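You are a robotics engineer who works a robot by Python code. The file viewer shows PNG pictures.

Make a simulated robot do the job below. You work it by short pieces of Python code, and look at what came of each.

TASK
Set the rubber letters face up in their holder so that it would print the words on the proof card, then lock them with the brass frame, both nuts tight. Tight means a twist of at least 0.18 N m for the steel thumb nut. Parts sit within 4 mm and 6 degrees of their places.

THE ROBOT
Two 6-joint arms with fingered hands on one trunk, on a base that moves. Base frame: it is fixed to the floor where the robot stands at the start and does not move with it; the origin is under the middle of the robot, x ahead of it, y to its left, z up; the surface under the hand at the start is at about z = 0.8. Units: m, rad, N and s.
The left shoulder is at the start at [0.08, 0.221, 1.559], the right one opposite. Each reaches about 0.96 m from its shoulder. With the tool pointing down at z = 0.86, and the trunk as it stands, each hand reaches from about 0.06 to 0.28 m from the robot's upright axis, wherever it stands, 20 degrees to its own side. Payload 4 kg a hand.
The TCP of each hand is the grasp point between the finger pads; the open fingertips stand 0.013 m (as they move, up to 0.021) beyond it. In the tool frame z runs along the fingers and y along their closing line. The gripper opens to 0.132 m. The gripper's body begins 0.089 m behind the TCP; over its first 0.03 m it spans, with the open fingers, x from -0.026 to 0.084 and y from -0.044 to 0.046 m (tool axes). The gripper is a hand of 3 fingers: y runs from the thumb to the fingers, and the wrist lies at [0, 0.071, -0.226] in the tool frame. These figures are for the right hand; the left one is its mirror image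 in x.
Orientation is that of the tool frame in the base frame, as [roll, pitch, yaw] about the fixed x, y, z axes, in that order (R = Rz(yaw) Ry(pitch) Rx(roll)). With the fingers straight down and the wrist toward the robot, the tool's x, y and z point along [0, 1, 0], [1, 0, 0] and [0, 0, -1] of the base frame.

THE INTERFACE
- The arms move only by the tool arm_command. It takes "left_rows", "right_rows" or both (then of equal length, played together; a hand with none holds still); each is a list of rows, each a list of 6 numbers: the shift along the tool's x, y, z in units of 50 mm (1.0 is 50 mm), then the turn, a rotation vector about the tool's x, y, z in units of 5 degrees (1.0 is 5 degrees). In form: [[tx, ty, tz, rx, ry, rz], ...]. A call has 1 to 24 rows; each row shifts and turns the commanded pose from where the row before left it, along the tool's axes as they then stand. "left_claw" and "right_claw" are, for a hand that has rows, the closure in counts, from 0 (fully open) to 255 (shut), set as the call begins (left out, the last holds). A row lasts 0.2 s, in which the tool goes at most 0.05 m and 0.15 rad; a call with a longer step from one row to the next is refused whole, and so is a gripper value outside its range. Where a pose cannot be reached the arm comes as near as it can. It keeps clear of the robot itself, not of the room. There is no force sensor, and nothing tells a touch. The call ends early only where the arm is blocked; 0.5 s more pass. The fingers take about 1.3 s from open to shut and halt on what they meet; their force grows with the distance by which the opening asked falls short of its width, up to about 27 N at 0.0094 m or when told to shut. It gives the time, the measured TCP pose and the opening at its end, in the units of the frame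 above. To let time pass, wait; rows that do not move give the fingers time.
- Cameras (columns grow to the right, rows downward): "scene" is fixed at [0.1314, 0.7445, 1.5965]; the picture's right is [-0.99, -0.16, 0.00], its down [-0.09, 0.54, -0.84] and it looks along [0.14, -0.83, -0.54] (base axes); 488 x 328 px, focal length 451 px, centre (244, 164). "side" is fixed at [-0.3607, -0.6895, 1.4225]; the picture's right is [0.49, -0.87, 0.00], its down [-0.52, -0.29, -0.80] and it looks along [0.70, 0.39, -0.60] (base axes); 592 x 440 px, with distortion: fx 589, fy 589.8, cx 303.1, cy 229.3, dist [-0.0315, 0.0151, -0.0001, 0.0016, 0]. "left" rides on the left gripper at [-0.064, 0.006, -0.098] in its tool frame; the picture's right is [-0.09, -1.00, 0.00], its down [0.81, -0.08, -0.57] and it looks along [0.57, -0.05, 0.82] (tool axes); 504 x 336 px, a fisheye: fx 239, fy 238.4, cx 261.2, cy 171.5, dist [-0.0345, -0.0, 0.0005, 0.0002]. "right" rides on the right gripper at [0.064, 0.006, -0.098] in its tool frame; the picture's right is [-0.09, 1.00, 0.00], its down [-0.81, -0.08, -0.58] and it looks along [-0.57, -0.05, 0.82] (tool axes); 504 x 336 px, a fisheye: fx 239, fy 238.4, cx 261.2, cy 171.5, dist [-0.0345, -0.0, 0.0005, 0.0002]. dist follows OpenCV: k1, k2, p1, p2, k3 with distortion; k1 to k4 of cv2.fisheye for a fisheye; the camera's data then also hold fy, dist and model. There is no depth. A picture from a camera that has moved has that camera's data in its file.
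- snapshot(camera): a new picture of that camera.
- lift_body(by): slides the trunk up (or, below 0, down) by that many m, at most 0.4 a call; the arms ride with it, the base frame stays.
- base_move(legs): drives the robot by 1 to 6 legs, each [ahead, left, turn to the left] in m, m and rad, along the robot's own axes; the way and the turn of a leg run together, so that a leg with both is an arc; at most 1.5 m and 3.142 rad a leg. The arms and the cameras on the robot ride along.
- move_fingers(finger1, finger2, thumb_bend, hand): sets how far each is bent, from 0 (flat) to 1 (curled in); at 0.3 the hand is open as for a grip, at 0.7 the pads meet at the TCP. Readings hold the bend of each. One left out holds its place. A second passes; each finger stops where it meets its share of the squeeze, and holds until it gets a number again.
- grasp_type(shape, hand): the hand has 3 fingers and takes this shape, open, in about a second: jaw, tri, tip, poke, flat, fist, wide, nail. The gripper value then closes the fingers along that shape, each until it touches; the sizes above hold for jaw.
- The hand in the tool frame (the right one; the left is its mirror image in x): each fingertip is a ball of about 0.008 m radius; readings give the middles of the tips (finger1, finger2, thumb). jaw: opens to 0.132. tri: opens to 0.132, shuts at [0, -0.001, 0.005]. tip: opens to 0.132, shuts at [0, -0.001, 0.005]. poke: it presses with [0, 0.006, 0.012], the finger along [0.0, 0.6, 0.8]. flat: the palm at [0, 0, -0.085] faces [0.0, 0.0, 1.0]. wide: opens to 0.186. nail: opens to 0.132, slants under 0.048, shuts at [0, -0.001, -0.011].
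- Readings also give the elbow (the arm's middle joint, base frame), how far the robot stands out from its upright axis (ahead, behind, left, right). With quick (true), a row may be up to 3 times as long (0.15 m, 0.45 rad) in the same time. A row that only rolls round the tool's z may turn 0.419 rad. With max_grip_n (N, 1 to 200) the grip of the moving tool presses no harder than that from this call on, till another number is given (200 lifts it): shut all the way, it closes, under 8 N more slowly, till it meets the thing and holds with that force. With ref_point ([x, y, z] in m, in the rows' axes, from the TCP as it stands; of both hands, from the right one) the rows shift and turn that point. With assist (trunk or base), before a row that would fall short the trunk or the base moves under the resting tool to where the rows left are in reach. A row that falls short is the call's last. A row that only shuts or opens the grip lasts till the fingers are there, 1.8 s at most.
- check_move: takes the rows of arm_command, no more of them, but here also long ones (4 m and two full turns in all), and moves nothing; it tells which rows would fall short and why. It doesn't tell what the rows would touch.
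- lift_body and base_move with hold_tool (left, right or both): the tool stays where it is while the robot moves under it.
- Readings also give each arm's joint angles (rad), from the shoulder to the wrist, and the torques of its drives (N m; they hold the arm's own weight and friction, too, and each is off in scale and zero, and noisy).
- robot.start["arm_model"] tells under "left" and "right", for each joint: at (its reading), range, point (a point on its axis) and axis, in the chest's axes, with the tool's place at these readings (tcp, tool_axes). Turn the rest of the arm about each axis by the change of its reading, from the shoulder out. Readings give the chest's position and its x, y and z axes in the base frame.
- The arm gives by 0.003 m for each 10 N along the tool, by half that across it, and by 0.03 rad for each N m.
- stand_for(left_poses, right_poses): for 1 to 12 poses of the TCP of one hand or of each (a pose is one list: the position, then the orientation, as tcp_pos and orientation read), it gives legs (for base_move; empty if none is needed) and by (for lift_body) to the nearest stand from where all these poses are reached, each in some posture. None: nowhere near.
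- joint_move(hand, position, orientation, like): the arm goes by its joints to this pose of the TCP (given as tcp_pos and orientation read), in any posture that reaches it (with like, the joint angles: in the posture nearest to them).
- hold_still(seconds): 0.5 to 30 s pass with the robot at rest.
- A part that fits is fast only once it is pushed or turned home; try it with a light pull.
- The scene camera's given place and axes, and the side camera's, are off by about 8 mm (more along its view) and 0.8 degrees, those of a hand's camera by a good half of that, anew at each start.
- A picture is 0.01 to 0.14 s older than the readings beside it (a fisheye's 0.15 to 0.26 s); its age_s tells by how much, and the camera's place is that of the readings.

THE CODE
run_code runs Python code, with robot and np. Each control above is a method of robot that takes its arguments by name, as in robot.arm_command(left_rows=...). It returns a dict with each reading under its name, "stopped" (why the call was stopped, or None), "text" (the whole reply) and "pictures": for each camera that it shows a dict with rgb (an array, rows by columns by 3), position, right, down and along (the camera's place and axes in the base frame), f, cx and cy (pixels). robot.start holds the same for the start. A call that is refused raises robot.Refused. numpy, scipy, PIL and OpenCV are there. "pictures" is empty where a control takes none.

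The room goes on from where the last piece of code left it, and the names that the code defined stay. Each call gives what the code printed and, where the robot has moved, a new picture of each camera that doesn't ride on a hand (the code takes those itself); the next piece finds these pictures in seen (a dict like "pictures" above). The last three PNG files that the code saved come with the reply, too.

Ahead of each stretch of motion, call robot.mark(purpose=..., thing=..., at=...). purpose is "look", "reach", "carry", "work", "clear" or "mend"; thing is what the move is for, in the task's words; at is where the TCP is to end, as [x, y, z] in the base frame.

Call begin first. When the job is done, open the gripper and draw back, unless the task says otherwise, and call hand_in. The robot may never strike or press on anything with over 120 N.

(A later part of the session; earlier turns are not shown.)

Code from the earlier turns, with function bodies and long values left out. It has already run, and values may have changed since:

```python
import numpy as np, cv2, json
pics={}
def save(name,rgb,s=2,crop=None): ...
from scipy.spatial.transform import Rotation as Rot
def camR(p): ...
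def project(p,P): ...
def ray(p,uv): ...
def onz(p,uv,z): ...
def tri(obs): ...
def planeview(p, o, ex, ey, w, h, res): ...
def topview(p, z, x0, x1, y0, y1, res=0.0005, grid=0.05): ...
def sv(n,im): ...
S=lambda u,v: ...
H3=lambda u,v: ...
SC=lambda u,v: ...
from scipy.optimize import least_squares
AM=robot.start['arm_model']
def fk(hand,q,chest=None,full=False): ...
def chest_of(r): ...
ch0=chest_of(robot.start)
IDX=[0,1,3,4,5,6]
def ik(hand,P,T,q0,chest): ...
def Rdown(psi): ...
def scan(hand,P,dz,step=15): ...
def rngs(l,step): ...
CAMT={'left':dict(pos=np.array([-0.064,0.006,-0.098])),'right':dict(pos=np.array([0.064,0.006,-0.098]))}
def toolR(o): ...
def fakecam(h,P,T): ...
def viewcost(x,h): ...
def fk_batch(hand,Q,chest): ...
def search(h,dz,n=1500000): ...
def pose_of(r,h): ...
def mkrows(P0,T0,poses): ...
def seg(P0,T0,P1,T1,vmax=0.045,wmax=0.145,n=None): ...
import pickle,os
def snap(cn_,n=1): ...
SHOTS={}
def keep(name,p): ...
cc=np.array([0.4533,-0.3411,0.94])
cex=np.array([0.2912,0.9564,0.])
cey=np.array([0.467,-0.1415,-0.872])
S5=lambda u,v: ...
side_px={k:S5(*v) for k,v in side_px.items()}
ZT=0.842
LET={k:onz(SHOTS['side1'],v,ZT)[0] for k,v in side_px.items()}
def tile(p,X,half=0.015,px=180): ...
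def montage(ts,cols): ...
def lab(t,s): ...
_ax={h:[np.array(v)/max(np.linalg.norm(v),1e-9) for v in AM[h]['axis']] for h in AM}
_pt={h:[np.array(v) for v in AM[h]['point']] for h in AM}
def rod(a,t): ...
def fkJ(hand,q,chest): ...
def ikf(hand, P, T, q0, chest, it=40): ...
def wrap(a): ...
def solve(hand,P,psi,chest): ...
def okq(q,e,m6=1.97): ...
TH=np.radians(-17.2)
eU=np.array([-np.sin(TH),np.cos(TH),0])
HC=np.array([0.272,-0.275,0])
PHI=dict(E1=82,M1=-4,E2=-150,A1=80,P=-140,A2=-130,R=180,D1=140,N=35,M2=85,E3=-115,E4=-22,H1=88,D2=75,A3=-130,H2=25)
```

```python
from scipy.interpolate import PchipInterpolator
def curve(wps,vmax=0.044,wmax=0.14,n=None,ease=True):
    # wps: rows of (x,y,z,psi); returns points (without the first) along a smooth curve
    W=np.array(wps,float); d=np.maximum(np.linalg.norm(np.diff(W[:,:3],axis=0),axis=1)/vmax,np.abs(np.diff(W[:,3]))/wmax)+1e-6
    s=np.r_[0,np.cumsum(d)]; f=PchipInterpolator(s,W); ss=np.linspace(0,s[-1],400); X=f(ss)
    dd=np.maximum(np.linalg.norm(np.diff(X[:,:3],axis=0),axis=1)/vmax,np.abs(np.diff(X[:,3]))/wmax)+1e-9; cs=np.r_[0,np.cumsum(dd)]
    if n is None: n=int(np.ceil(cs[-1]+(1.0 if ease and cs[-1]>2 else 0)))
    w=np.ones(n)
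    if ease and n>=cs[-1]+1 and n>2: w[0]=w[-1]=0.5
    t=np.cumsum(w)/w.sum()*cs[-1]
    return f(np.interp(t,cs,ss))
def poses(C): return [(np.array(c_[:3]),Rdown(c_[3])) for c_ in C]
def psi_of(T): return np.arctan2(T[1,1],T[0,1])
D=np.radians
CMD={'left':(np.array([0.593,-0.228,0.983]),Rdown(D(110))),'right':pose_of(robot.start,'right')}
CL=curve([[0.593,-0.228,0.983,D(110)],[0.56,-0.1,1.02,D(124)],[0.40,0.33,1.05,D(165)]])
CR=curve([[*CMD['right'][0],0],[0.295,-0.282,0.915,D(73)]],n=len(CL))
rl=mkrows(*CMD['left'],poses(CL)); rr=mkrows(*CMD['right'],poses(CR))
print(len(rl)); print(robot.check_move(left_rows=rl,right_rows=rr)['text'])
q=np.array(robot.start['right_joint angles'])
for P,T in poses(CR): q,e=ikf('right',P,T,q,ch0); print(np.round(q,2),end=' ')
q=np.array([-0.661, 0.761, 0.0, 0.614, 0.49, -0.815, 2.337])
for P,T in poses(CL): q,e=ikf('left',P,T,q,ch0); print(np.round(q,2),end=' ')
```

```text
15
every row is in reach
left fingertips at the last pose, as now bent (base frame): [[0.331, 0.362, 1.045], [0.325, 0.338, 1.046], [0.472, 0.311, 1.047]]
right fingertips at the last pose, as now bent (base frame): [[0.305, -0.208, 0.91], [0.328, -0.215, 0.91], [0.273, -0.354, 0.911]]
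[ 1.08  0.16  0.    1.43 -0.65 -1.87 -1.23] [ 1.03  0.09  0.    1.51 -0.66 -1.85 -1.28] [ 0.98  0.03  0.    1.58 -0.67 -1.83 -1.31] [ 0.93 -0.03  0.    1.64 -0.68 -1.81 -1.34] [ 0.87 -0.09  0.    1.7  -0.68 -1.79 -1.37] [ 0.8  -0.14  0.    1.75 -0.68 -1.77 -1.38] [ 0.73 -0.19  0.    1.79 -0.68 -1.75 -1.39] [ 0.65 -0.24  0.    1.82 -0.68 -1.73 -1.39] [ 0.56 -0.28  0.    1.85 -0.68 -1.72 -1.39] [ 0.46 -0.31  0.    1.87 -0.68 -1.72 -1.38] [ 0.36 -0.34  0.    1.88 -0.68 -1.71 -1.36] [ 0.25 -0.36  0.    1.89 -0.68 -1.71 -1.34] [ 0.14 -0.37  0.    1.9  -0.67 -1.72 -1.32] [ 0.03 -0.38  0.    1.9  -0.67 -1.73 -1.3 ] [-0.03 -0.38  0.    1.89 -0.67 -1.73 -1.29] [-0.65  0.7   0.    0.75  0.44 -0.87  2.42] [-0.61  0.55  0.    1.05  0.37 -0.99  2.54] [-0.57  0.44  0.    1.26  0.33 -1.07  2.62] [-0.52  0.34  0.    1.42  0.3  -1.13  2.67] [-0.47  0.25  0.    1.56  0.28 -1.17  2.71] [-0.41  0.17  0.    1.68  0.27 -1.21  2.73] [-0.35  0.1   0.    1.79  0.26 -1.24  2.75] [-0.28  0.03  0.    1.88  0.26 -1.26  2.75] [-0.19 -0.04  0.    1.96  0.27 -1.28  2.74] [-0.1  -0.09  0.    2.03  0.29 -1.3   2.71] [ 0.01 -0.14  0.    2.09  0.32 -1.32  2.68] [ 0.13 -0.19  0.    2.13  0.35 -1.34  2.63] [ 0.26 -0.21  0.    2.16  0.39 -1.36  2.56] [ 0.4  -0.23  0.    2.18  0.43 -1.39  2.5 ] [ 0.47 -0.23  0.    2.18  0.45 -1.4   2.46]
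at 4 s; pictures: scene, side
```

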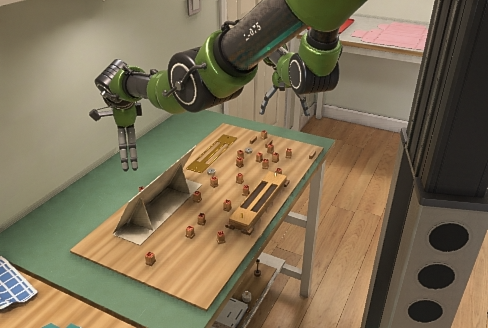

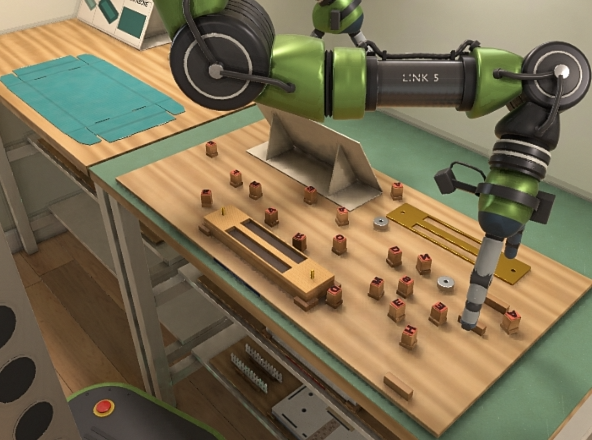

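```python
CMD['right']=(np.array([0.2142,-0.6234,0.941]),Rdown(0))
rr=mkrows(*CMD['right'],poses(CR))
robot.mark(purpose='reach',thing='rubber letter E',at=[0.483,-0.005,0.84])
r=robot.arm_command(left_rows=rl,right_rows=rr,right_claw=190); print(r['text'])
CMD['right']=poses(CR)[-1]; CMD['left']=poses(CL)[-1]; LAST=r
def shot(name,n=3,cam='right'):
    p=snap(cam,n); p['tcp']=pose_of(LAST,cam) if cam in('left','right') else None
    if cam in ('left','right'): p['tips']=np.array(LAST[cam+'_fingertips']); p['cmd']=CMD[cam]
    return keep(name,p)
p=shot('R1'); save('right.png',p['rgb'],3)
sv('t1.png',topview(p,0.84,0.2,0.48,-0.46,-0.08,0.00025))
p=shot('L2',cam='left'); save('left.png',p['rgb'],2)
keep('side2',snap('side',4)); keep('scene2',snap('scene',4));
```

```text
time_s: 8.7
left_tcp_pos: [0.4021, 0.3285, 1.0504]
left_orientation: [-3.138, 0.004, -1.833]
left_grip_width: 0.1318
left_shape: jaw
left_bend: [0.3, 0.3, 0.3]
left_fingertips: [[-0.0121, 0.0745, 0.005], [0.0122, 0.0746, 0.0044], [0.0005, -0.075, 0.0038]]
left_joint angles: [0.464, -0.237, 0.0, 2.185, 0.449, -1.4, 2.463]
left_joint torques: [0.54, 4.53, 0.12, 7.09, 0.35, 0.5, 0.04]
left_elbow: [0.0326, 0.1981, 1.1863]
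right_tcp_pos: [0.2959, -0.2813, 0.9162]
right_orientation: [3.139, -0.005, 2.843]
right_grip_width: 0.0339
right_shape: jaw
right_bend: [0.6, 0.6, 0.6]
right_fingertips: [[0.0116, 0.0247, 0.0057], [-0.0119, 0.0252, 0.0048], [0.0001, -0.0256, 0.0039]]
right_joint angles: [-0.024, -0.379, 0.0, 1.899, -0.663, -1.738, -1.29]
right_joint torques: [-1.07, -0.06, 0.39, 6.58, -0.35, -0.26, 0.07]
right_elbow: [-0.0222, -0.226, 1.1971]
left joints allow a turn about the tool's z of: [0.873, -0.349]
right joints allow a turn about the tool's z of: [0.524, -1.396]
trunk travel left (down, up): [-0.812, 0.028]
robot x, y, heading: [-0.0004, 0.0034, -0.003]
stands out: [0.487, 0.29, 0.419, 0.349]
chest position: [0.0019, -0.0004, 1.559]
chest axes: [[1.0, 0.0, -0.0009], [0.0, 1.0, -0.0001], [0.0009, 0.0001, 1.0]]
at 9 s; pictures: scene, side, right.png, t1.png, left.png
```

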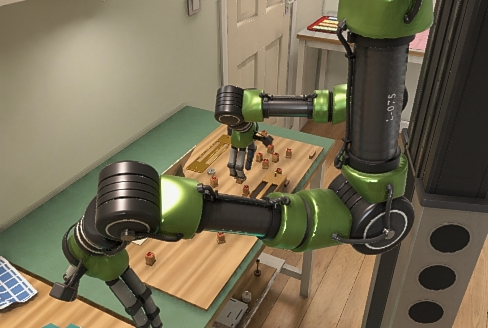

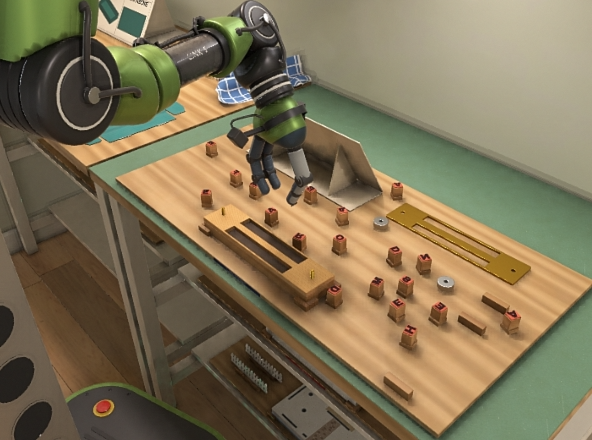

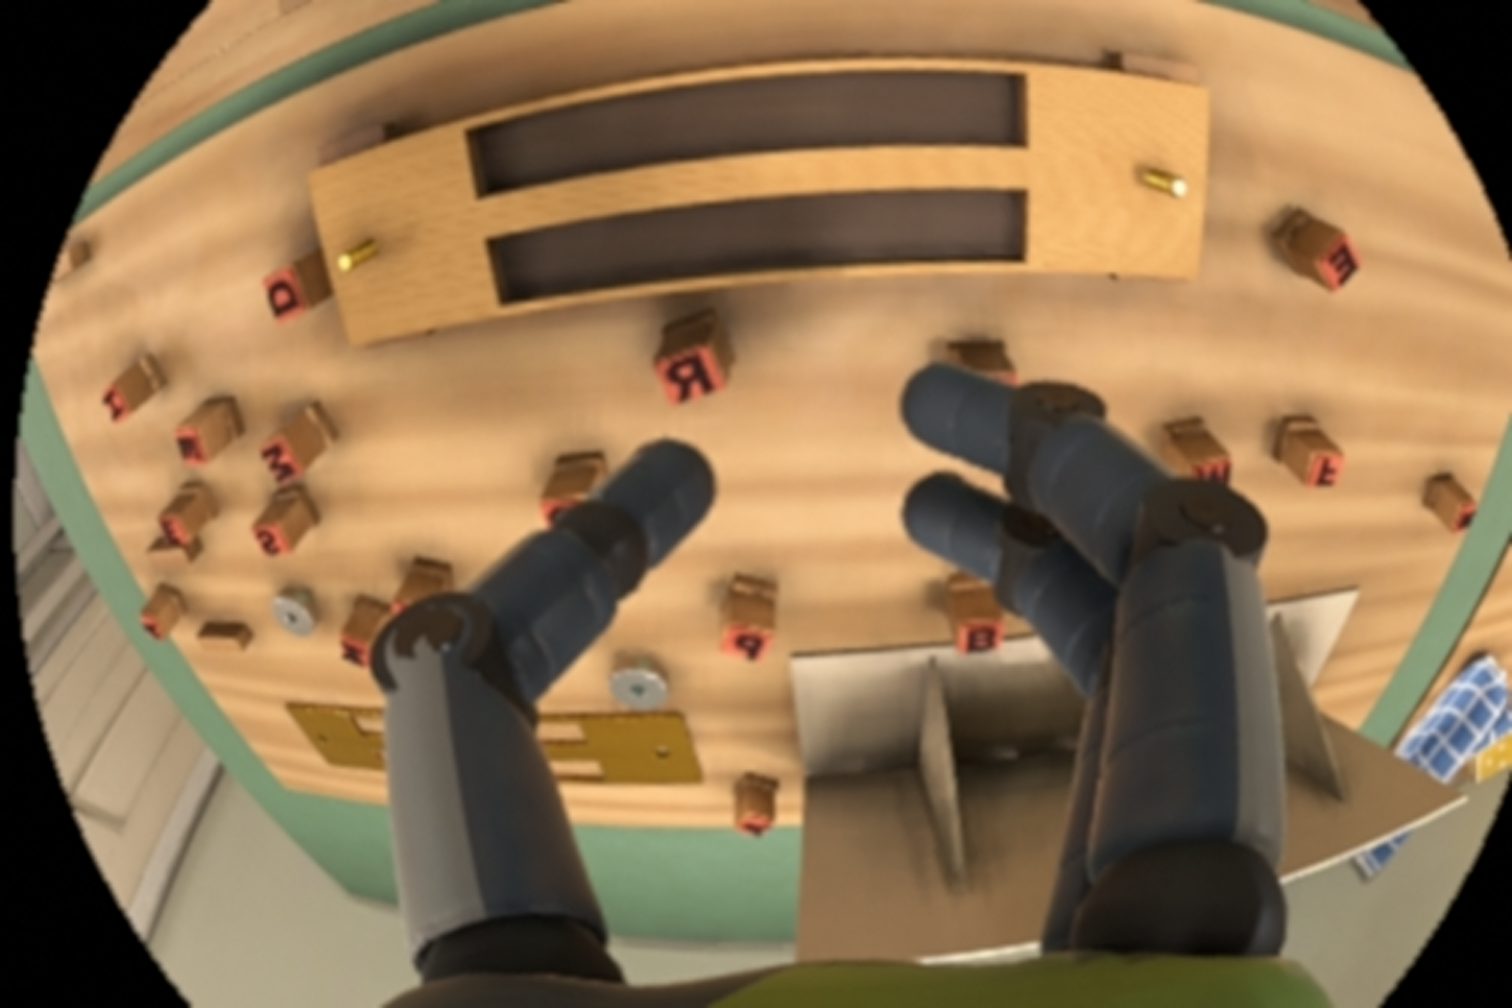

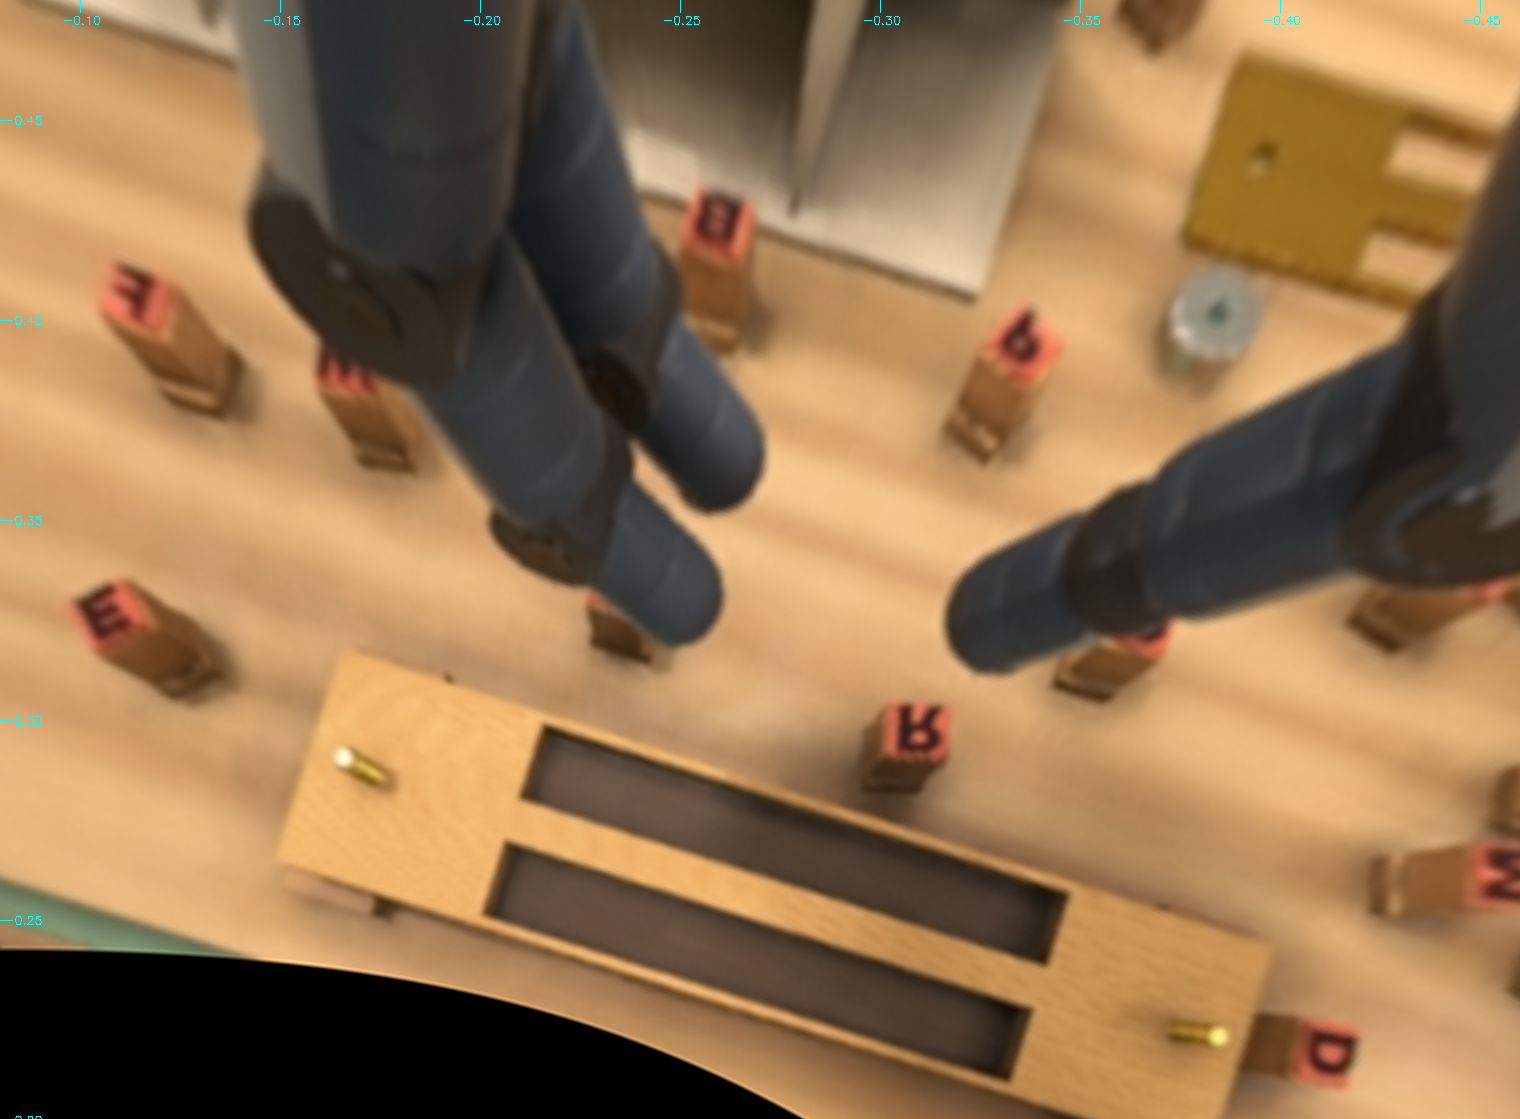

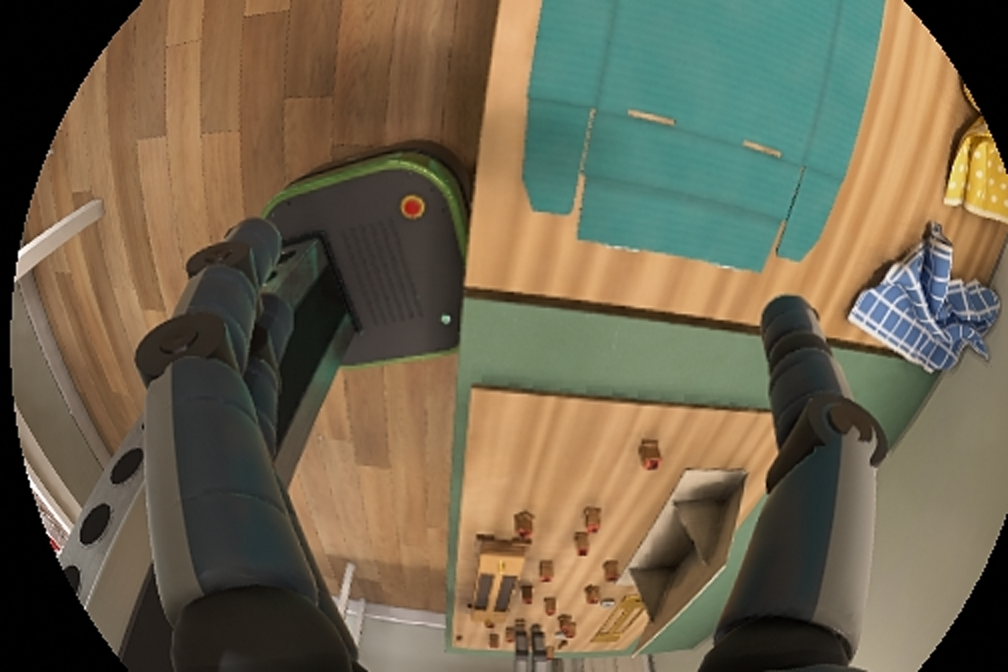

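```python
from scipy.ndimage import map_coordinates, gaussian_filter
SHOTS['R0b']['tcp']=(np.array([0.214,-0.6234,0.941]),toolR([-3.138,-0.003,1.571])); SHOTS['R0b']['tips']=np.array(robot.start['right_fingertips'])
for n in ('R0b','R1'):
    p=SHOTS[n]; P,T=p['tcp']; print(n,np.round(T.T@(p['position']-P),4),np.round(camR(p)@T,4).tolist())
Rn=np.array([[-0.09,1,0],[-0.81,-0.08,-0.58],[-0.57,-0.05,0.82]]); 
Rn=(camR(SHOTS['R1'])@SHOTS['R1']['tcp'][1]+camR(SHOTS['R0b'])@SHOTS['R0b']['tcp'][1]+CAMT['right']['R'])/3
U_,_,V_=np.linalg.svd(Rn); Rn=U_@V_; pn=np.array([0.064,0.006,-0.098])
def toolcam(p,cal):
    q=dict(p); R=Rot.from_rotvec(cal[3:6]).as_matrix()@Rn; q['right'],q['down'],q['along']=R; q['position']=pn+cal[:3]; return q
def outline(q,C,rad,n=72):
    d=C-q['position']; L=np.linalg.norm(d); d/=L; e1=np.cross(d,[0,1,0]); e1/=np.linalg.norm(e1); e2=np.cross(d,e1)
    t=np.arange(n)/n*2*np.pi; s=rad/L
    return project(q,q['position']+np.sqrt(1-s*s)*d+s*(np.outer(np.cos(t),e1)+np.outer(np.sin(t),e2)))
def crop_draw(rgb,box,s,polys=(),pts=()):
    x0,y0,x1,y1=box; im=cv2.resize(np.ascontiguousarray(rgb[y0:y1,x0:x1]),None,fx=s,fy=s,interpolation=cv2.INTER_CUBIC)
    f=lambda uv:np.round(((np.array(uv)-[x0,y0]+0.5)*s-0.5)*16).astype(np.int32)
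    for pl in polys:
        col=(0,255,0)
        if isinstance(pl,tuple): pl,col=pl
        cv2.polylines(im,[f(pl)],True,col,1,cv2.LINE_AA,4)
    for pt in pts: cv2.circle(im,tuple(int(v) for v in f(pt)),24,(255,255,0),-1,cv2.LINE_AA,4)
    return im
cal=np.zeros(6)
p=SHOTS['R1']; q=toolcam(p,cal); sv('a.png',crop_draw(p['rgb'],(170,100,370,220),7,[outline(q,C,0.008) for C in p['tips']]))
p=SHOTS['R0b']; q=toolcam(p,cal); sv('b.png',crop_draw(p['rgb'],(110,100,440,220),4,[outline(q,C,0.008) for C in p['tips']]))
```

```text
R0b [ 0.0633  0.0061 -0.0978] [[-0.0927, 0.9957, -0.001], [-0.8145, -0.0763, -0.5752], [-0.5728, -0.0525, 0.818]]
R1 [ 0.0647  0.0058 -0.0982] [[-0.0916, 0.9958, -0.0004], [-0.8134, -0.0751, -0.577], [-0.5746, -0.0525, 0.8168]]
at 9 s; pictures: a.png, b.png
```

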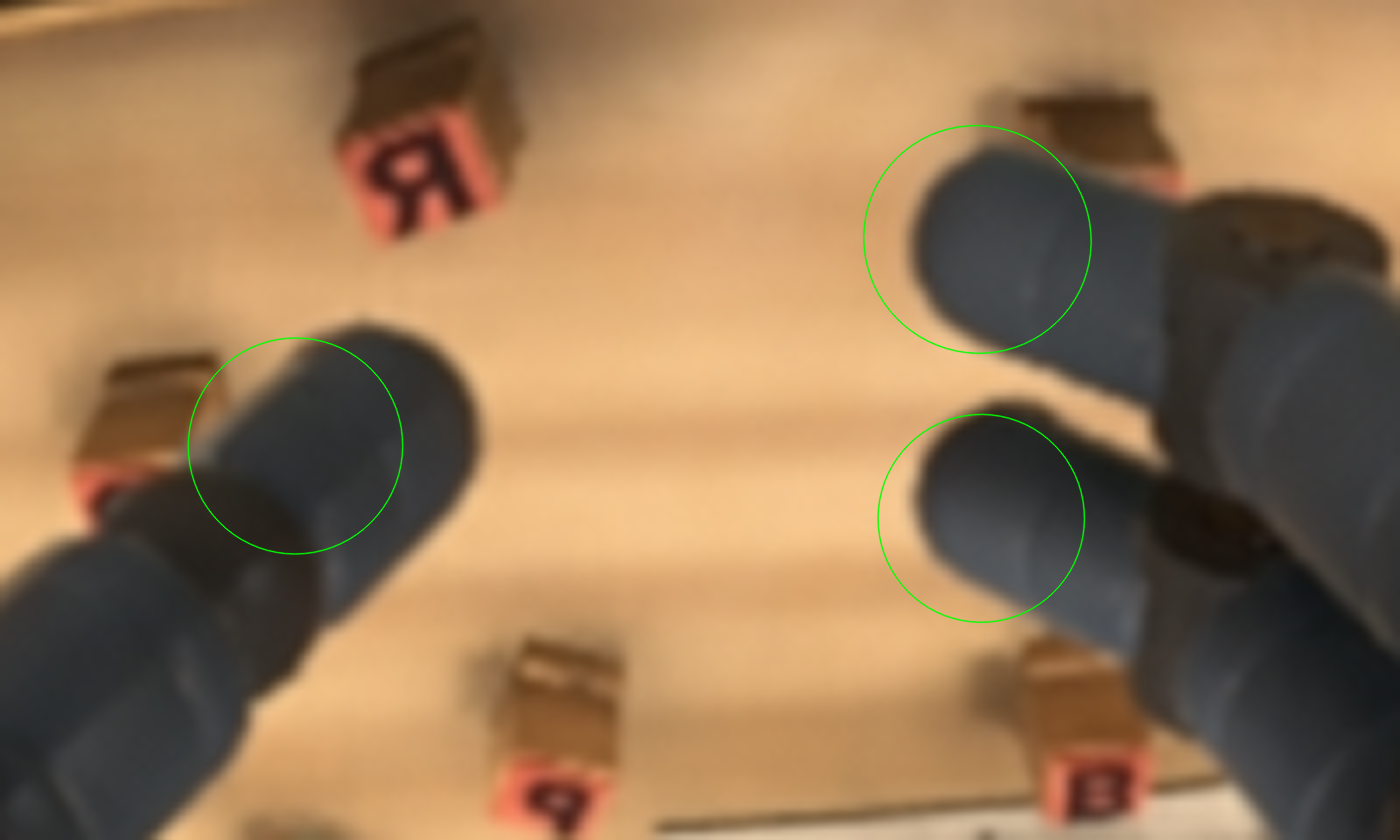

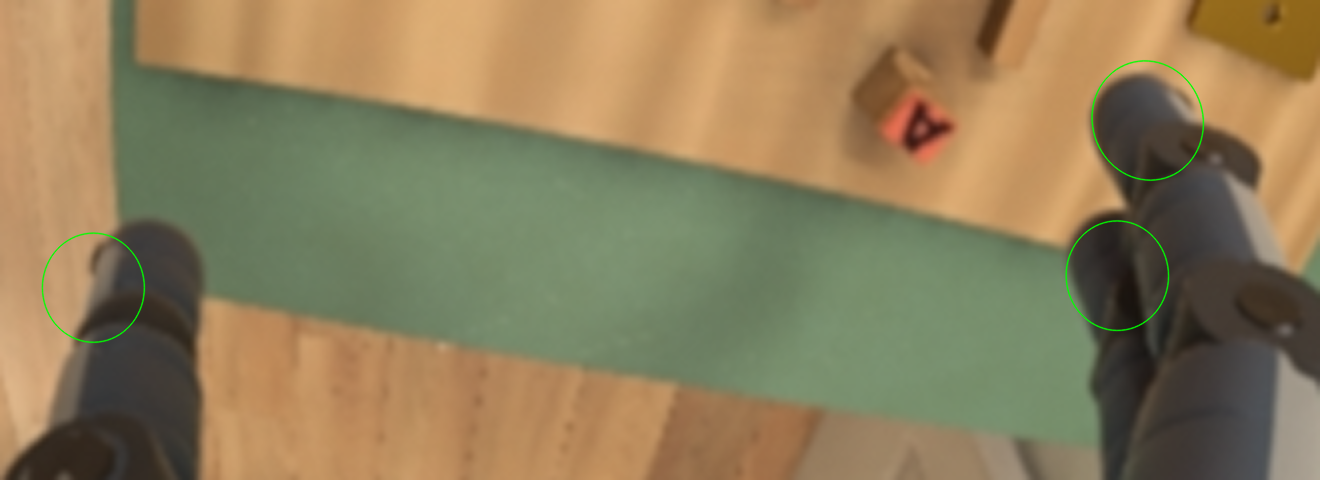

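```python
def edge_radial(img,c0,angs,r0,r1):
    out=[]
    for t in angs:
        rr_=np.arange(r0,r1,0.1); d=np.array([np.cos(t),np.sin(t)]); pts=np.array(c0)+rr_[:,None]*d
        v=map_coordinates(img,[pts[:,1],pts[:,0]],order=3)
        g=np.gradient(gaussian_filter(v,4)); i=np.argmax(g); out.append(pts[i])
    return np.array(out)
def lin(rgb): return (rgb/255.0)**2.2
c7=lambda u,v:(170+(u+.5)/7-.5,100+(v+.5)/7-.5); c4=lambda u,v:(110+(u+.5)/4-.5,100+(v+.5)/4-.5)
g1=SHOTS['R1']['rgb'].astype(float).mean(2); g0=SHOTS['R0b']['rgb'].astype(float).mean(2)
E=[('R1',0,edge_radial(g1,c7(1008,243),D(np.arange(110,250,8)),9,19)),
   ('R1',1,edge_radial(g1,c7(1008,492),D(np.arange(115,275,8)),9,18)),
   ('R1',2,edge_radial(g1,c7(372,430),D(np.arange(-135,40,8)),10,20)),
   ('R0b',0,edge_radial(g0,c4(1138,120),D(np.arange(165,290,8)),7,16)),
   ('R0b',1,edge_radial(g0,c4(1110,255),D(np.arange(165,270,8)),6,15)),
   ('R0b',2,edge_radial(g0,c4(150,275),D(np.arange(-110,0,8)),9,18))]
TIPS={'R1':np.array([[0.012,0.025,0.0052],[-0.012,0.025,0.0052],[0,-0.0256,0.004]]),'R0b':np.array([[0.012,0.074,0.0048],[-0.012,0.074,0.0048],[0,-0.075,0.004]])}
def tipres(cal,rf,rt):
    o=[]
    for n,i,e in E:
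        q=toolcam(SHOTS[n],cal); d=ray(q,e); v=TIPS[n][i]-q['position']
        o.append(np.linalg.norm(np.cross(d,v),axis=1)-(rt if i==2 else rf))
    return np.concatenate(o)
s=least_squares(lambda x:np.r_[tipres(x[:6],x[6],x[7])/0.0008,x[:3]/0.005,x[3:6]/0.008],np.r_[np.zeros(6),0.007,0.008])
print(np.round(s.x,4),np.std(tipres(s.x[:6],*s.x[6:]))); cal=s.x[:6]; rf,rt=s.x[6:]
for n,f,box,sc in(('R1','a.png',(170,100,370,220),7),('R0b','b.png',(110,100,440,220),4)):
    p=SHOTS[n]; q=toolcam(p,cal); sv(f,crop_draw(p['rgb'],box,sc,[outline(q,C,rt if i==2 else rf) for i,C in enumerate(TIPS[n])],[u for m,i,e in E if m==n for u in e]))
```

```text
[ 0.0053 -0.0033 -0.008   0.0053  0.0039 -0.0012  0.0077  0.0087] 0.00021873392633221008
at 9 s; pictures: a.png, b.png
```

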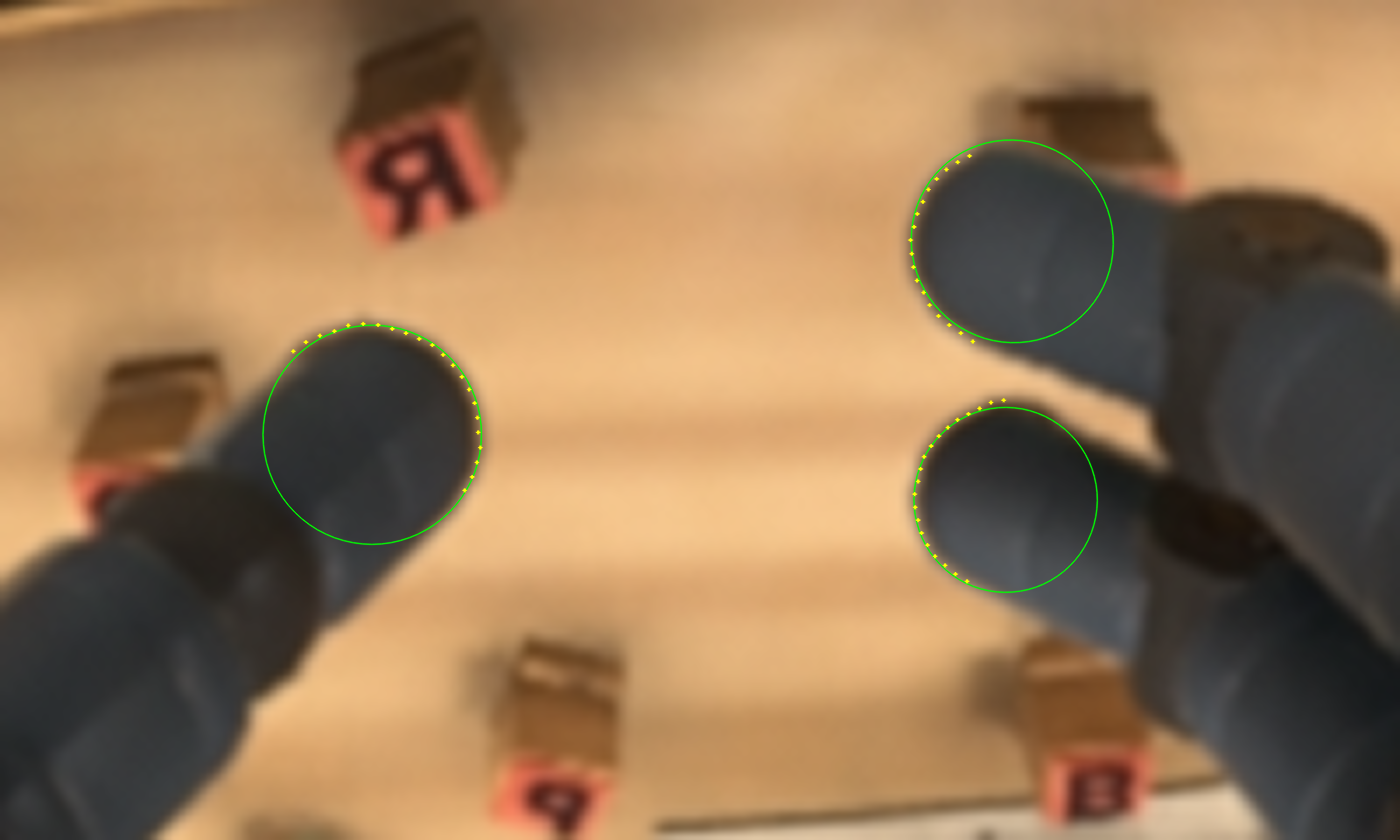

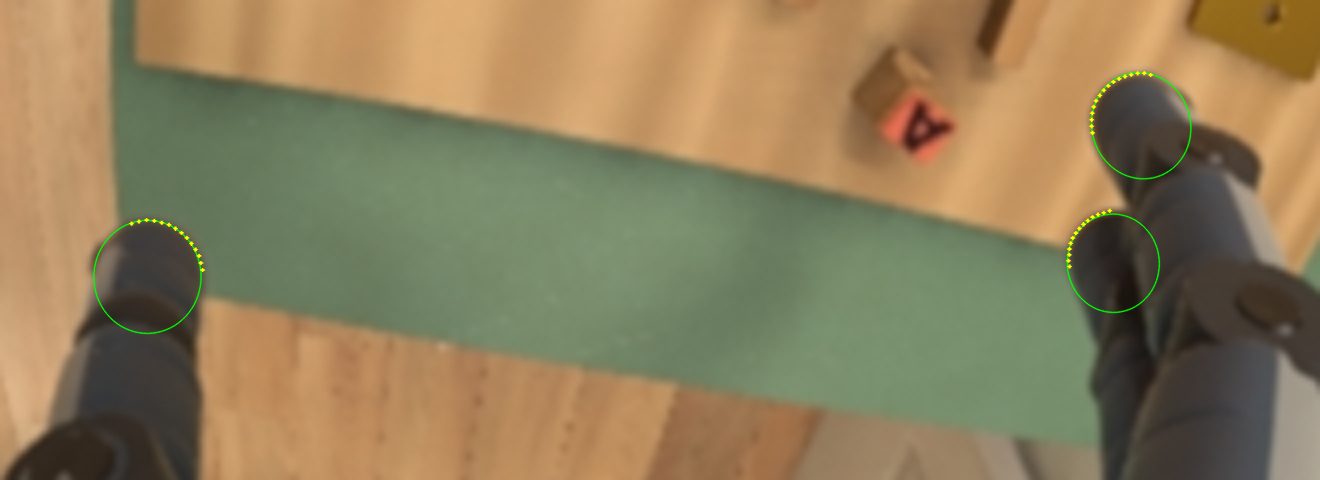

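```python
def cmdpsi(h='right'): return psi_of(CMD[h][1])
def here(h='right'): return [*CMD[h][0],cmdpsi(h)]
def run(ps,claw=None,check=True,**kw):
    global LAST
    assert len(ps)<=24
    rows=mkrows(*CMD['right'],ps)
    if check:
        t=robot.check_move(right_rows=rows)['text']
        if not t.startswith('every row is in reach'): print('NOT RUN:',t); raise RuntimeError('reach')
    if claw is not None: kw['right_claw']=claw
    r=robot.arm_command(right_rows=rows,**kw); LAST=r; CMD['right']=ps[-1]
    pickle.dump((CMD,{k:v for k,v in r.items() if k!='pictures'}),open('state.pkl','wb'))
    P,T=pose_of(r,'right')
    print('t',r['time_s'],'stopped',r['stopped'],'cmd',np.round(ps[-1][0],4),round(np.degrees(psi_of(ps[-1][1])),1),'err mm',np.round((P-ps[-1][0])*1000,1),'deg',np.round(np.degrees(Rot.from_matrix(T@ps[-1][1].T).as_rotvec()),2),'w',r['right_grip_width'],'q',r['right_joint angles'],'trunk',r['trunk travel left (down, up)'][1])
    if r['stopped']: print(r['text'])
    return r
C=curve([here(),[0.38,-0.12,0.915,D(78)],[0.484,-0.006,0.885,D(82)]])
print(robot.check_move(right_rows=mkrows(*CMD['right'],poses(C)+[(np.array([0.484,-0.006,0.838]),Rdown(D(82)))]))['text'])
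run(poses(C))
p=shot('R2'); save('right.png',p['rgb'],3)
keep('side3',snap('side',4)); keep('scene3',snap('scene',4)); p=shot('L3',cam='left'); save('left.png',p['rgb'],3)
```

```text
every row is in reach
right fingertips at the last pose, as now bent (base frame): [[0.476, 0.02, 0.834], [0.499, 0.017, 0.834], [0.48, -0.032, 0.835]]
t 11.2 stopped None cmd [ 0.484 -0.006  0.885] 82.0 err mm [0.7 1.3 2. ] deg [-0.16 -0.09 -0.11] w 0.0339 q [-0.607, 0.389, 0.0, 0.955, -0.511, -1.829, -0.827] trunk 0.028
at 11 s; pictures: scene, side, right.png, left.png
```

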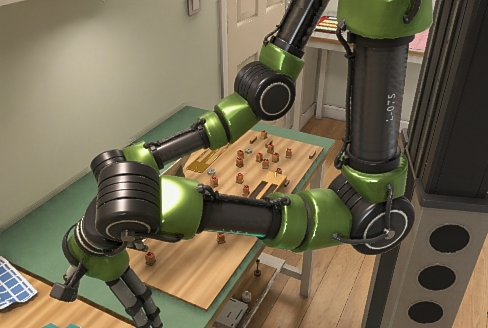

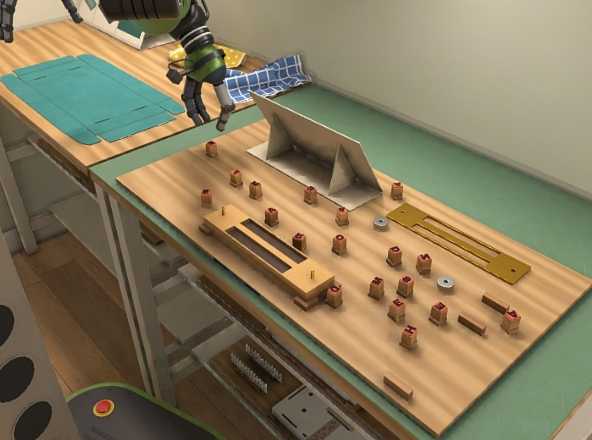

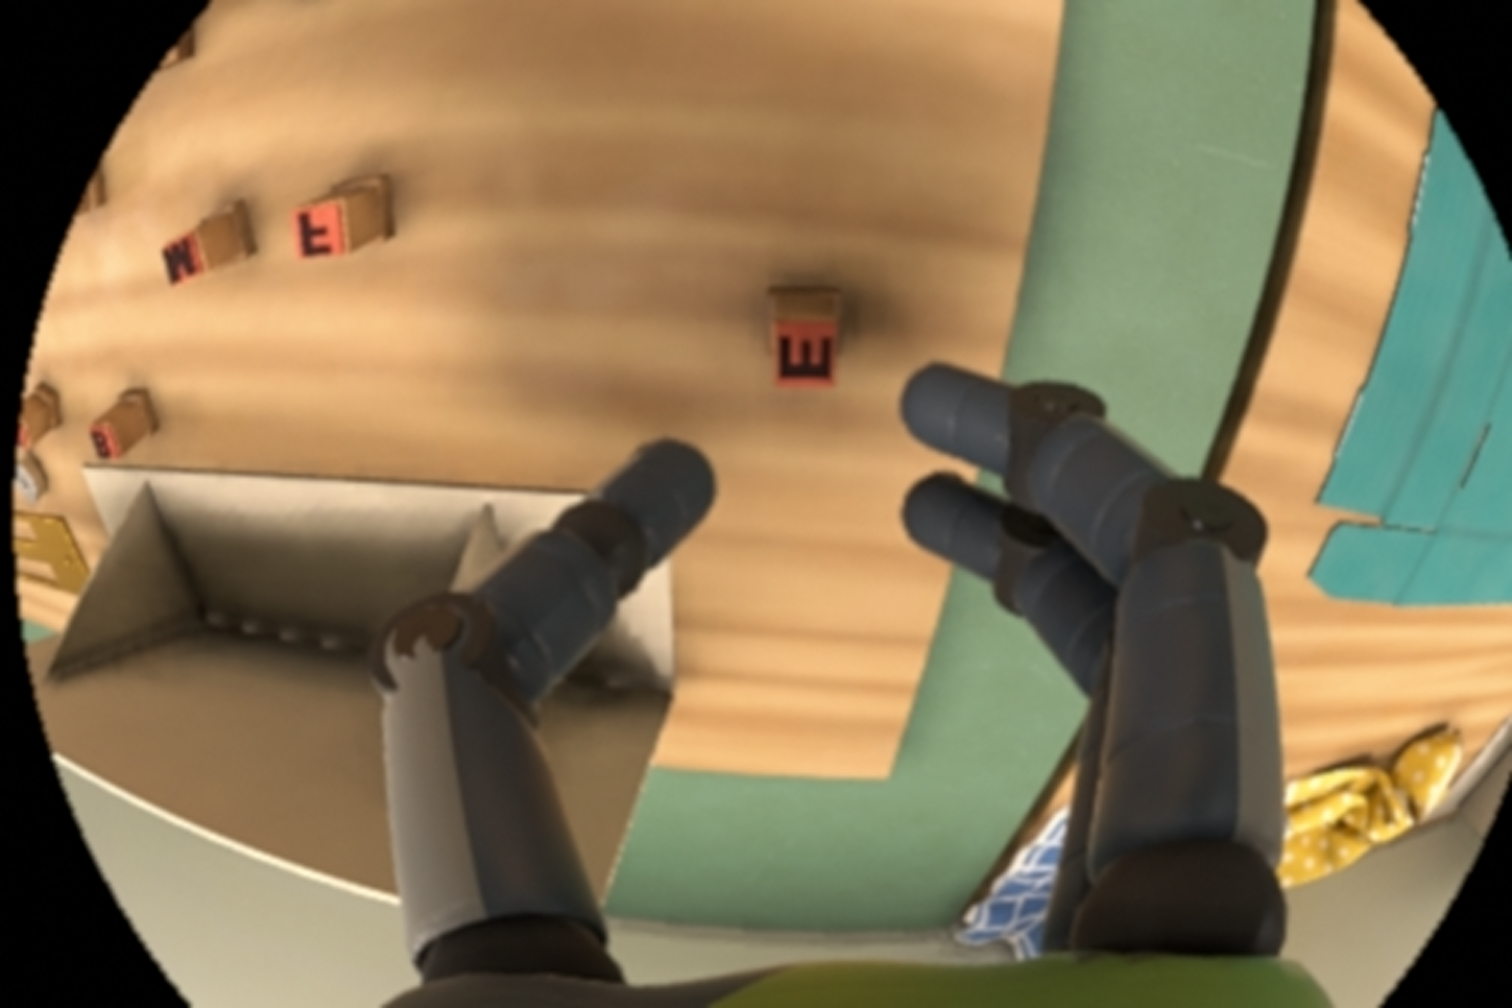

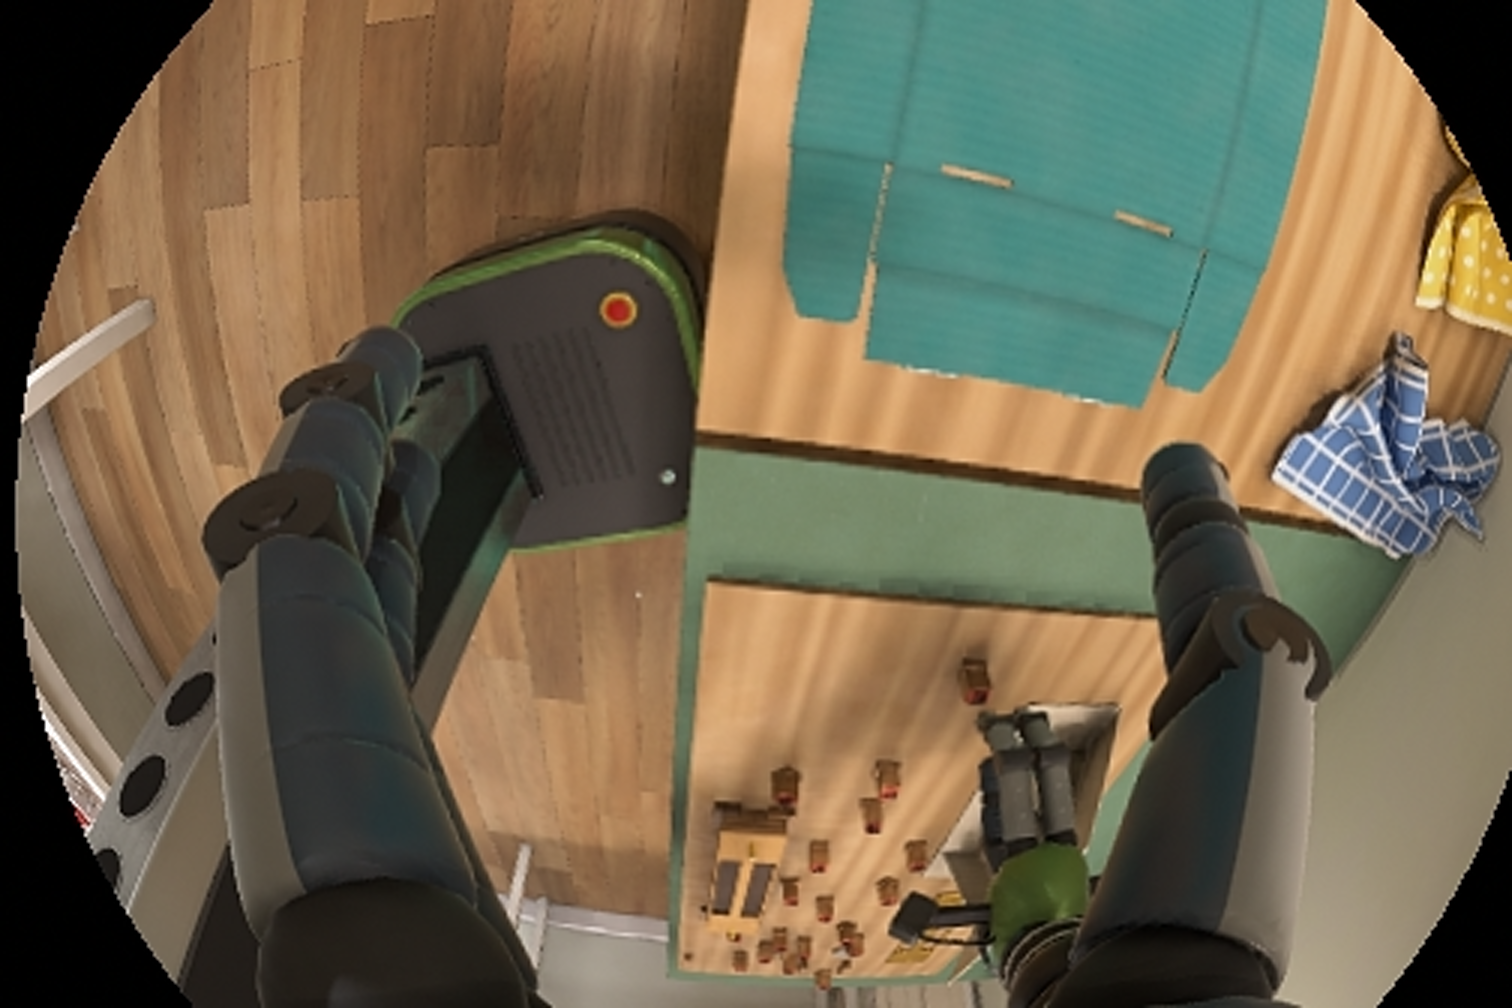

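```python
OBS=[]
def add(shotn,conv,d):
    for k,v in d.items(): OBS.append((shotn,k,np.array(conv(*v))))
add('R2',H3,dict(gE1=(806,358),gF=(315,232),gM1=(181,262),gB=(101,443),cbNR=(85,466),bFL=(889,777),fhL=(57,548),fNL=(66,515),fFL=(89,572)))
add('R1',H3,dict(sR=(345,262),sL=(1179,186),hNR=(310,172),hFR=(352,346),hNL=(1210,89),hFL=(1198,275),gR=(688,380),gD2=(283,298),gE2=(1342,265),gF=(1324,472),gB=(981,640),gP=(747,645),gM2=(279,462),gS=(270,540),gE3=(190,447),gH1=(115,406),gE4=(176,527),gA3=(152,624),n1=(640,691),n2=(291,616),fNL=(698,713),fFL=(703,782),fNR=(287,703),fFR=(330,767),fhL=(662,751),fhR=(321,738),cbNR=(790,655),cbNL=(1358,588),bFR=(289,790),gE1=(1465,517),gA2=(756,825)))
add('R0b',H3,dict(gH1=(680,67),gE4=(910,115),gA3=(1020,397),n2=(1120,80),fhR=(1285,312),fNR=(1223,318),fFR=(1311,361),bNR=(432,348)))
add('side1',S5,dict(gE1=(106,65),gF=(231,209),gM1=(327,268),gE2=(82,307),gA1=(410,399),gB=(602,290),gP=(760,396),gA2=(1037,271),gR=(546,527),gO=(749,537),gD1=(1023,596),gN=(1172,634),gM2=(936,755),gS=(1081,747),gE3=(1038,862),gE4=(1248,878),gH1=(1101,997),gD2=(723,795),n1=(954,455),n2=(1279,757),fhL=(1064,411),fNL=(980,430),fFL=(1080,364),cbNR=(803,406),cbNL=(282,105),hNL=(69,438),hFL=(207,370),hNR=(581,815),hFR=(722,728),sR=(612,703),sL=(165,390)))
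add('side1',S,dict(gA3=(1238,703),fhR=(1240,571),fNR=(1243,610),fFR=(1293,564),bNR=(1016,1062),bNL=(50,293)))
add('scene0',SC,dict(bFL=(52,708),bNL=(735,995),bNR=(1316,187),bFR=(817,66),cbNL=(402,674),cbNR=(710,373),n1=(757,305),n2=(941,199),fFL=(630,296),fNL=(705,313),fFR=(820,122),fNR=(887,137),hNL=(940,575),hFL=(846,546),gE1=(450,718),gF=(649,588),gM1=(707,524),gE2=(803,613),gA1=(836,456),gB=(686,413),gP=(771,340),gO=(899,323),gR=(930,382)))
add('left0',H3,dict(gE1=(932,470),gF=(1124,273),gM1=(1183,168),gE2=(1258,322),gA1=(1303,68),bFL=(499,397),sL=(1365,228)))
add('L1',H3,dict(gH2=(868,288),gA2=(1048,558),fhL=(1030,610),fNL=(974,621),gA1=(602,703),gR=(712,778)))
def camof(n): return 'right' if n[0]=='R' else 'left' if n[0] in 'Ll' else 'side' if n.startswith('side') else 'scene'
def corr(p,c6,camn):
    q=dict(p); R=camR(p)
    if camn=='right': T=R.T@Rn; q['position']=p['position']+T@c6[:3]
    else: q['position']=p['position']+R.T@c6[:3]
    q['right'],q['down'],q['along']=Rot.from_rotvec(c6[3:6]).as_matrix()@R
    return q
names=sorted({k for _,k,_ in OBS})
def zgrp(k): return 'g' if k[0]=='g' else 'cb' if k[:2]=='cb' else k[0]
ZG=dict(g=0.842,cb=0.81,b=0.81,f=0.814,h=0.838,s=0.855,n=0.825); zk=list(ZG)
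X0={k:next(onz(SHOTS[n],uv,ZG[zgrp(k)])[0] for n,kk,uv in OBS if kk==k) for k in names}
cams=['right','left','side','scene']; shotsU=sorted({n for n,_,_ in OBS})
byshot={n:([names.index(k) for m,k,_ in OBS if m==n],np.array([uv for m,_,uv in OBS if m==n])) for n in shotsU}
zi=np.array([zk.index(zgrp(k)) for k in names])
def unpack(x): return x[:24].reshape(4,6),x[24:24+len(zk)],x[24+len(zk):].reshape(-1,2)
def bares(x,wt):
    C6,Z,XY=unpack(x); X=np.c_[XY,Z[zi]]; o=[]
    for n,(ii,uv) in byshot.items():
        o.append(((project(corr(SHOTS[n],C6[cams.index(camof(n))],camof(n)),X[ii])-uv)/0.5).ravel())
    o.append((C6/np.array([[.005]*3+[.008]*3]*2+[[.009]*3+[.014]*3]*2)).ravel())
    o.append(wt*tipres(C6[0],rf,rt)/0.002)
    return np.concatenate(o)
x0=np.r_[np.zeros(24),[ZG[k] for k in zk],np.array([X0[k][:2] for k in names]).ravel()]
for wt in (0,1):
    s=least_squares(bares,x0,args=(wt,),loss='soft_l1',f_scale=1.5,x_scale=0.001); C6,Z,XY=unpack(s.x)
    cov=np.linalg.inv(s.jac.T@s.jac)
    print(np.round(C6*1000,1)); print('sd',np.round(np.sqrt(np.diag(cov))[:6]*1000,1),np.round(np.sqrt(np.diag(cov))[24:31]*1000,1)); print(dict(zip(zk,np.round(Z,4))), 'E1',XY[names.index('gE1')])
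    X=np.c_[XY,Z[zi]]
    for n,(ii,uv) in byshot.items():
        e=project(corr(SHOTS[n],C6[cams.index(camof(n))],camof(n)),X[ii])-uv
        print(n,np.round(np.sqrt((e**2).mean()),2),[(names[i],np.round(v,1).tolist()) for i,v in zip(ii,e) if np.abs(v).max()>1.0])
for n in ('R0b','R1','R2'):
    p=SHOTS[n]; T=camR(p).T@Rn; P=p['position']-T@pn; print(n,np.round(P,4),np.round(p['tcp'][0],4),np.round(np.degrees(Rot.from_matrix(T@(p['cmd'][1] if 'cmd' in p else Rdown(0)).T).as_rotvec()),2))
```

```text
[[ 4.  -2.  -3.9  0.5 11.7 -2.7]
 [-1.   3.4  3.9  1.2  2.1 -6.9]
 [ 2.5  5.3  1.4  4.1  5.6 -0.3]
 [ 0.2  1.2 -0.7 -6.7 -3.3 -4. ]]
sd [0.6 0.6 3.7 2.2 1.4 1. ] [3.7 3.8 3.7 3.8 3.7 3.7 3.8]
{'g': np.float64(0.8363), 'cb': np.float64(0.8092), 'b': np.float64(0.8075), 'f': np.float64(0.811), 'h': np.float64(0.8351), 's': np.float64(0.8503), 'n': np.float64(0.8196)} E1 [ 0.47969453 -0.00317275]
L1 0.33 []
R0b 0.33 []
R1 0.71 [('gE4', [-1.6, 1.3]), ('fNL', [-3.9, 0.8]), ('fFR', [-0.4, -1.9]), ('gE1', [0.1, 1.3])]
R2 2.46 [('fhL', [3.9, 2.7]), ('fNL', [-0.5, 1.8]), ('fFL', [3.7, 8.2])]
left0 0.32 []
scene0 0.37 [('bFL', [-0.1, -1.0]), ('bFR', [-1.1, -0.1])]
side1 0.43 [('fNL', [-0.7, -1.5]), ('fNR', [-2.3, 0.2])]
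[[ 4.3 -2.2 -7.7  1.3 11.2 -2.7]
 [-1.   5.4  0.6  2.2  1.8 -7.4]
 [ 2.3  2.9 -0.6  3.5  5.4  0.1]
 [ 0.7 -1.5 -2.5 -7.1 -3.  -4.4]]
sd [0.5 0.3 0.6 2.  1.3 0.8] [0.7 0.9 0.9 0.9 0.8 0.9 1. ]
{'g': np.float64(0.8403), 'cb': np.float64(0.8132), 'b': np.float64(0.8114), 'f': np.float64(0.815), 'h': np.float64(0.839), 's': np.float64(0.8542), 'n': np.float64(0.8236)} E1 [ 0.47947161 -0.00325464]
L1 0.36 []
R0b 0.32 []
R1 0.7 [('gE4', [-1.6, 1.3]), ('fNL', [-3.8, 0.9]), ('fFR', [-0.4, -1.9]), ('fhR', [1.0, -0.5]), ('gE1', [0.0, 1.3])]
R2 2.46 [('fhL', [3.9, 2.7]), ('fNL', [-0.6, 1.9]), ('fFL', [3.7, 8.2])]
left0 0.32 []
scene0 0.37 [('bFR', [-1.1, -0.1])]
side1 0.43 [('fNL', [-0.7, -1.5]), ('fNR', [-2.3, 0.2])]
R0b [ 0.2141 -0.624   0.9408] [ 0.214  -0.6234  0.941 ] [ 0.23  0.17 -0.01]
R1 [ 0.2953 -0.2813  0.9164] [ 0.2959 -0.2813  0.9162] [ 0.2   0.17 -0.07]
R2 [ 0.484  -0.005   0.8881] [ 0.4847 -0.0047  0.887 ] [-0.18  0.06 -0.22]
at 11 s; pictures: none, as the robot has not moved
```

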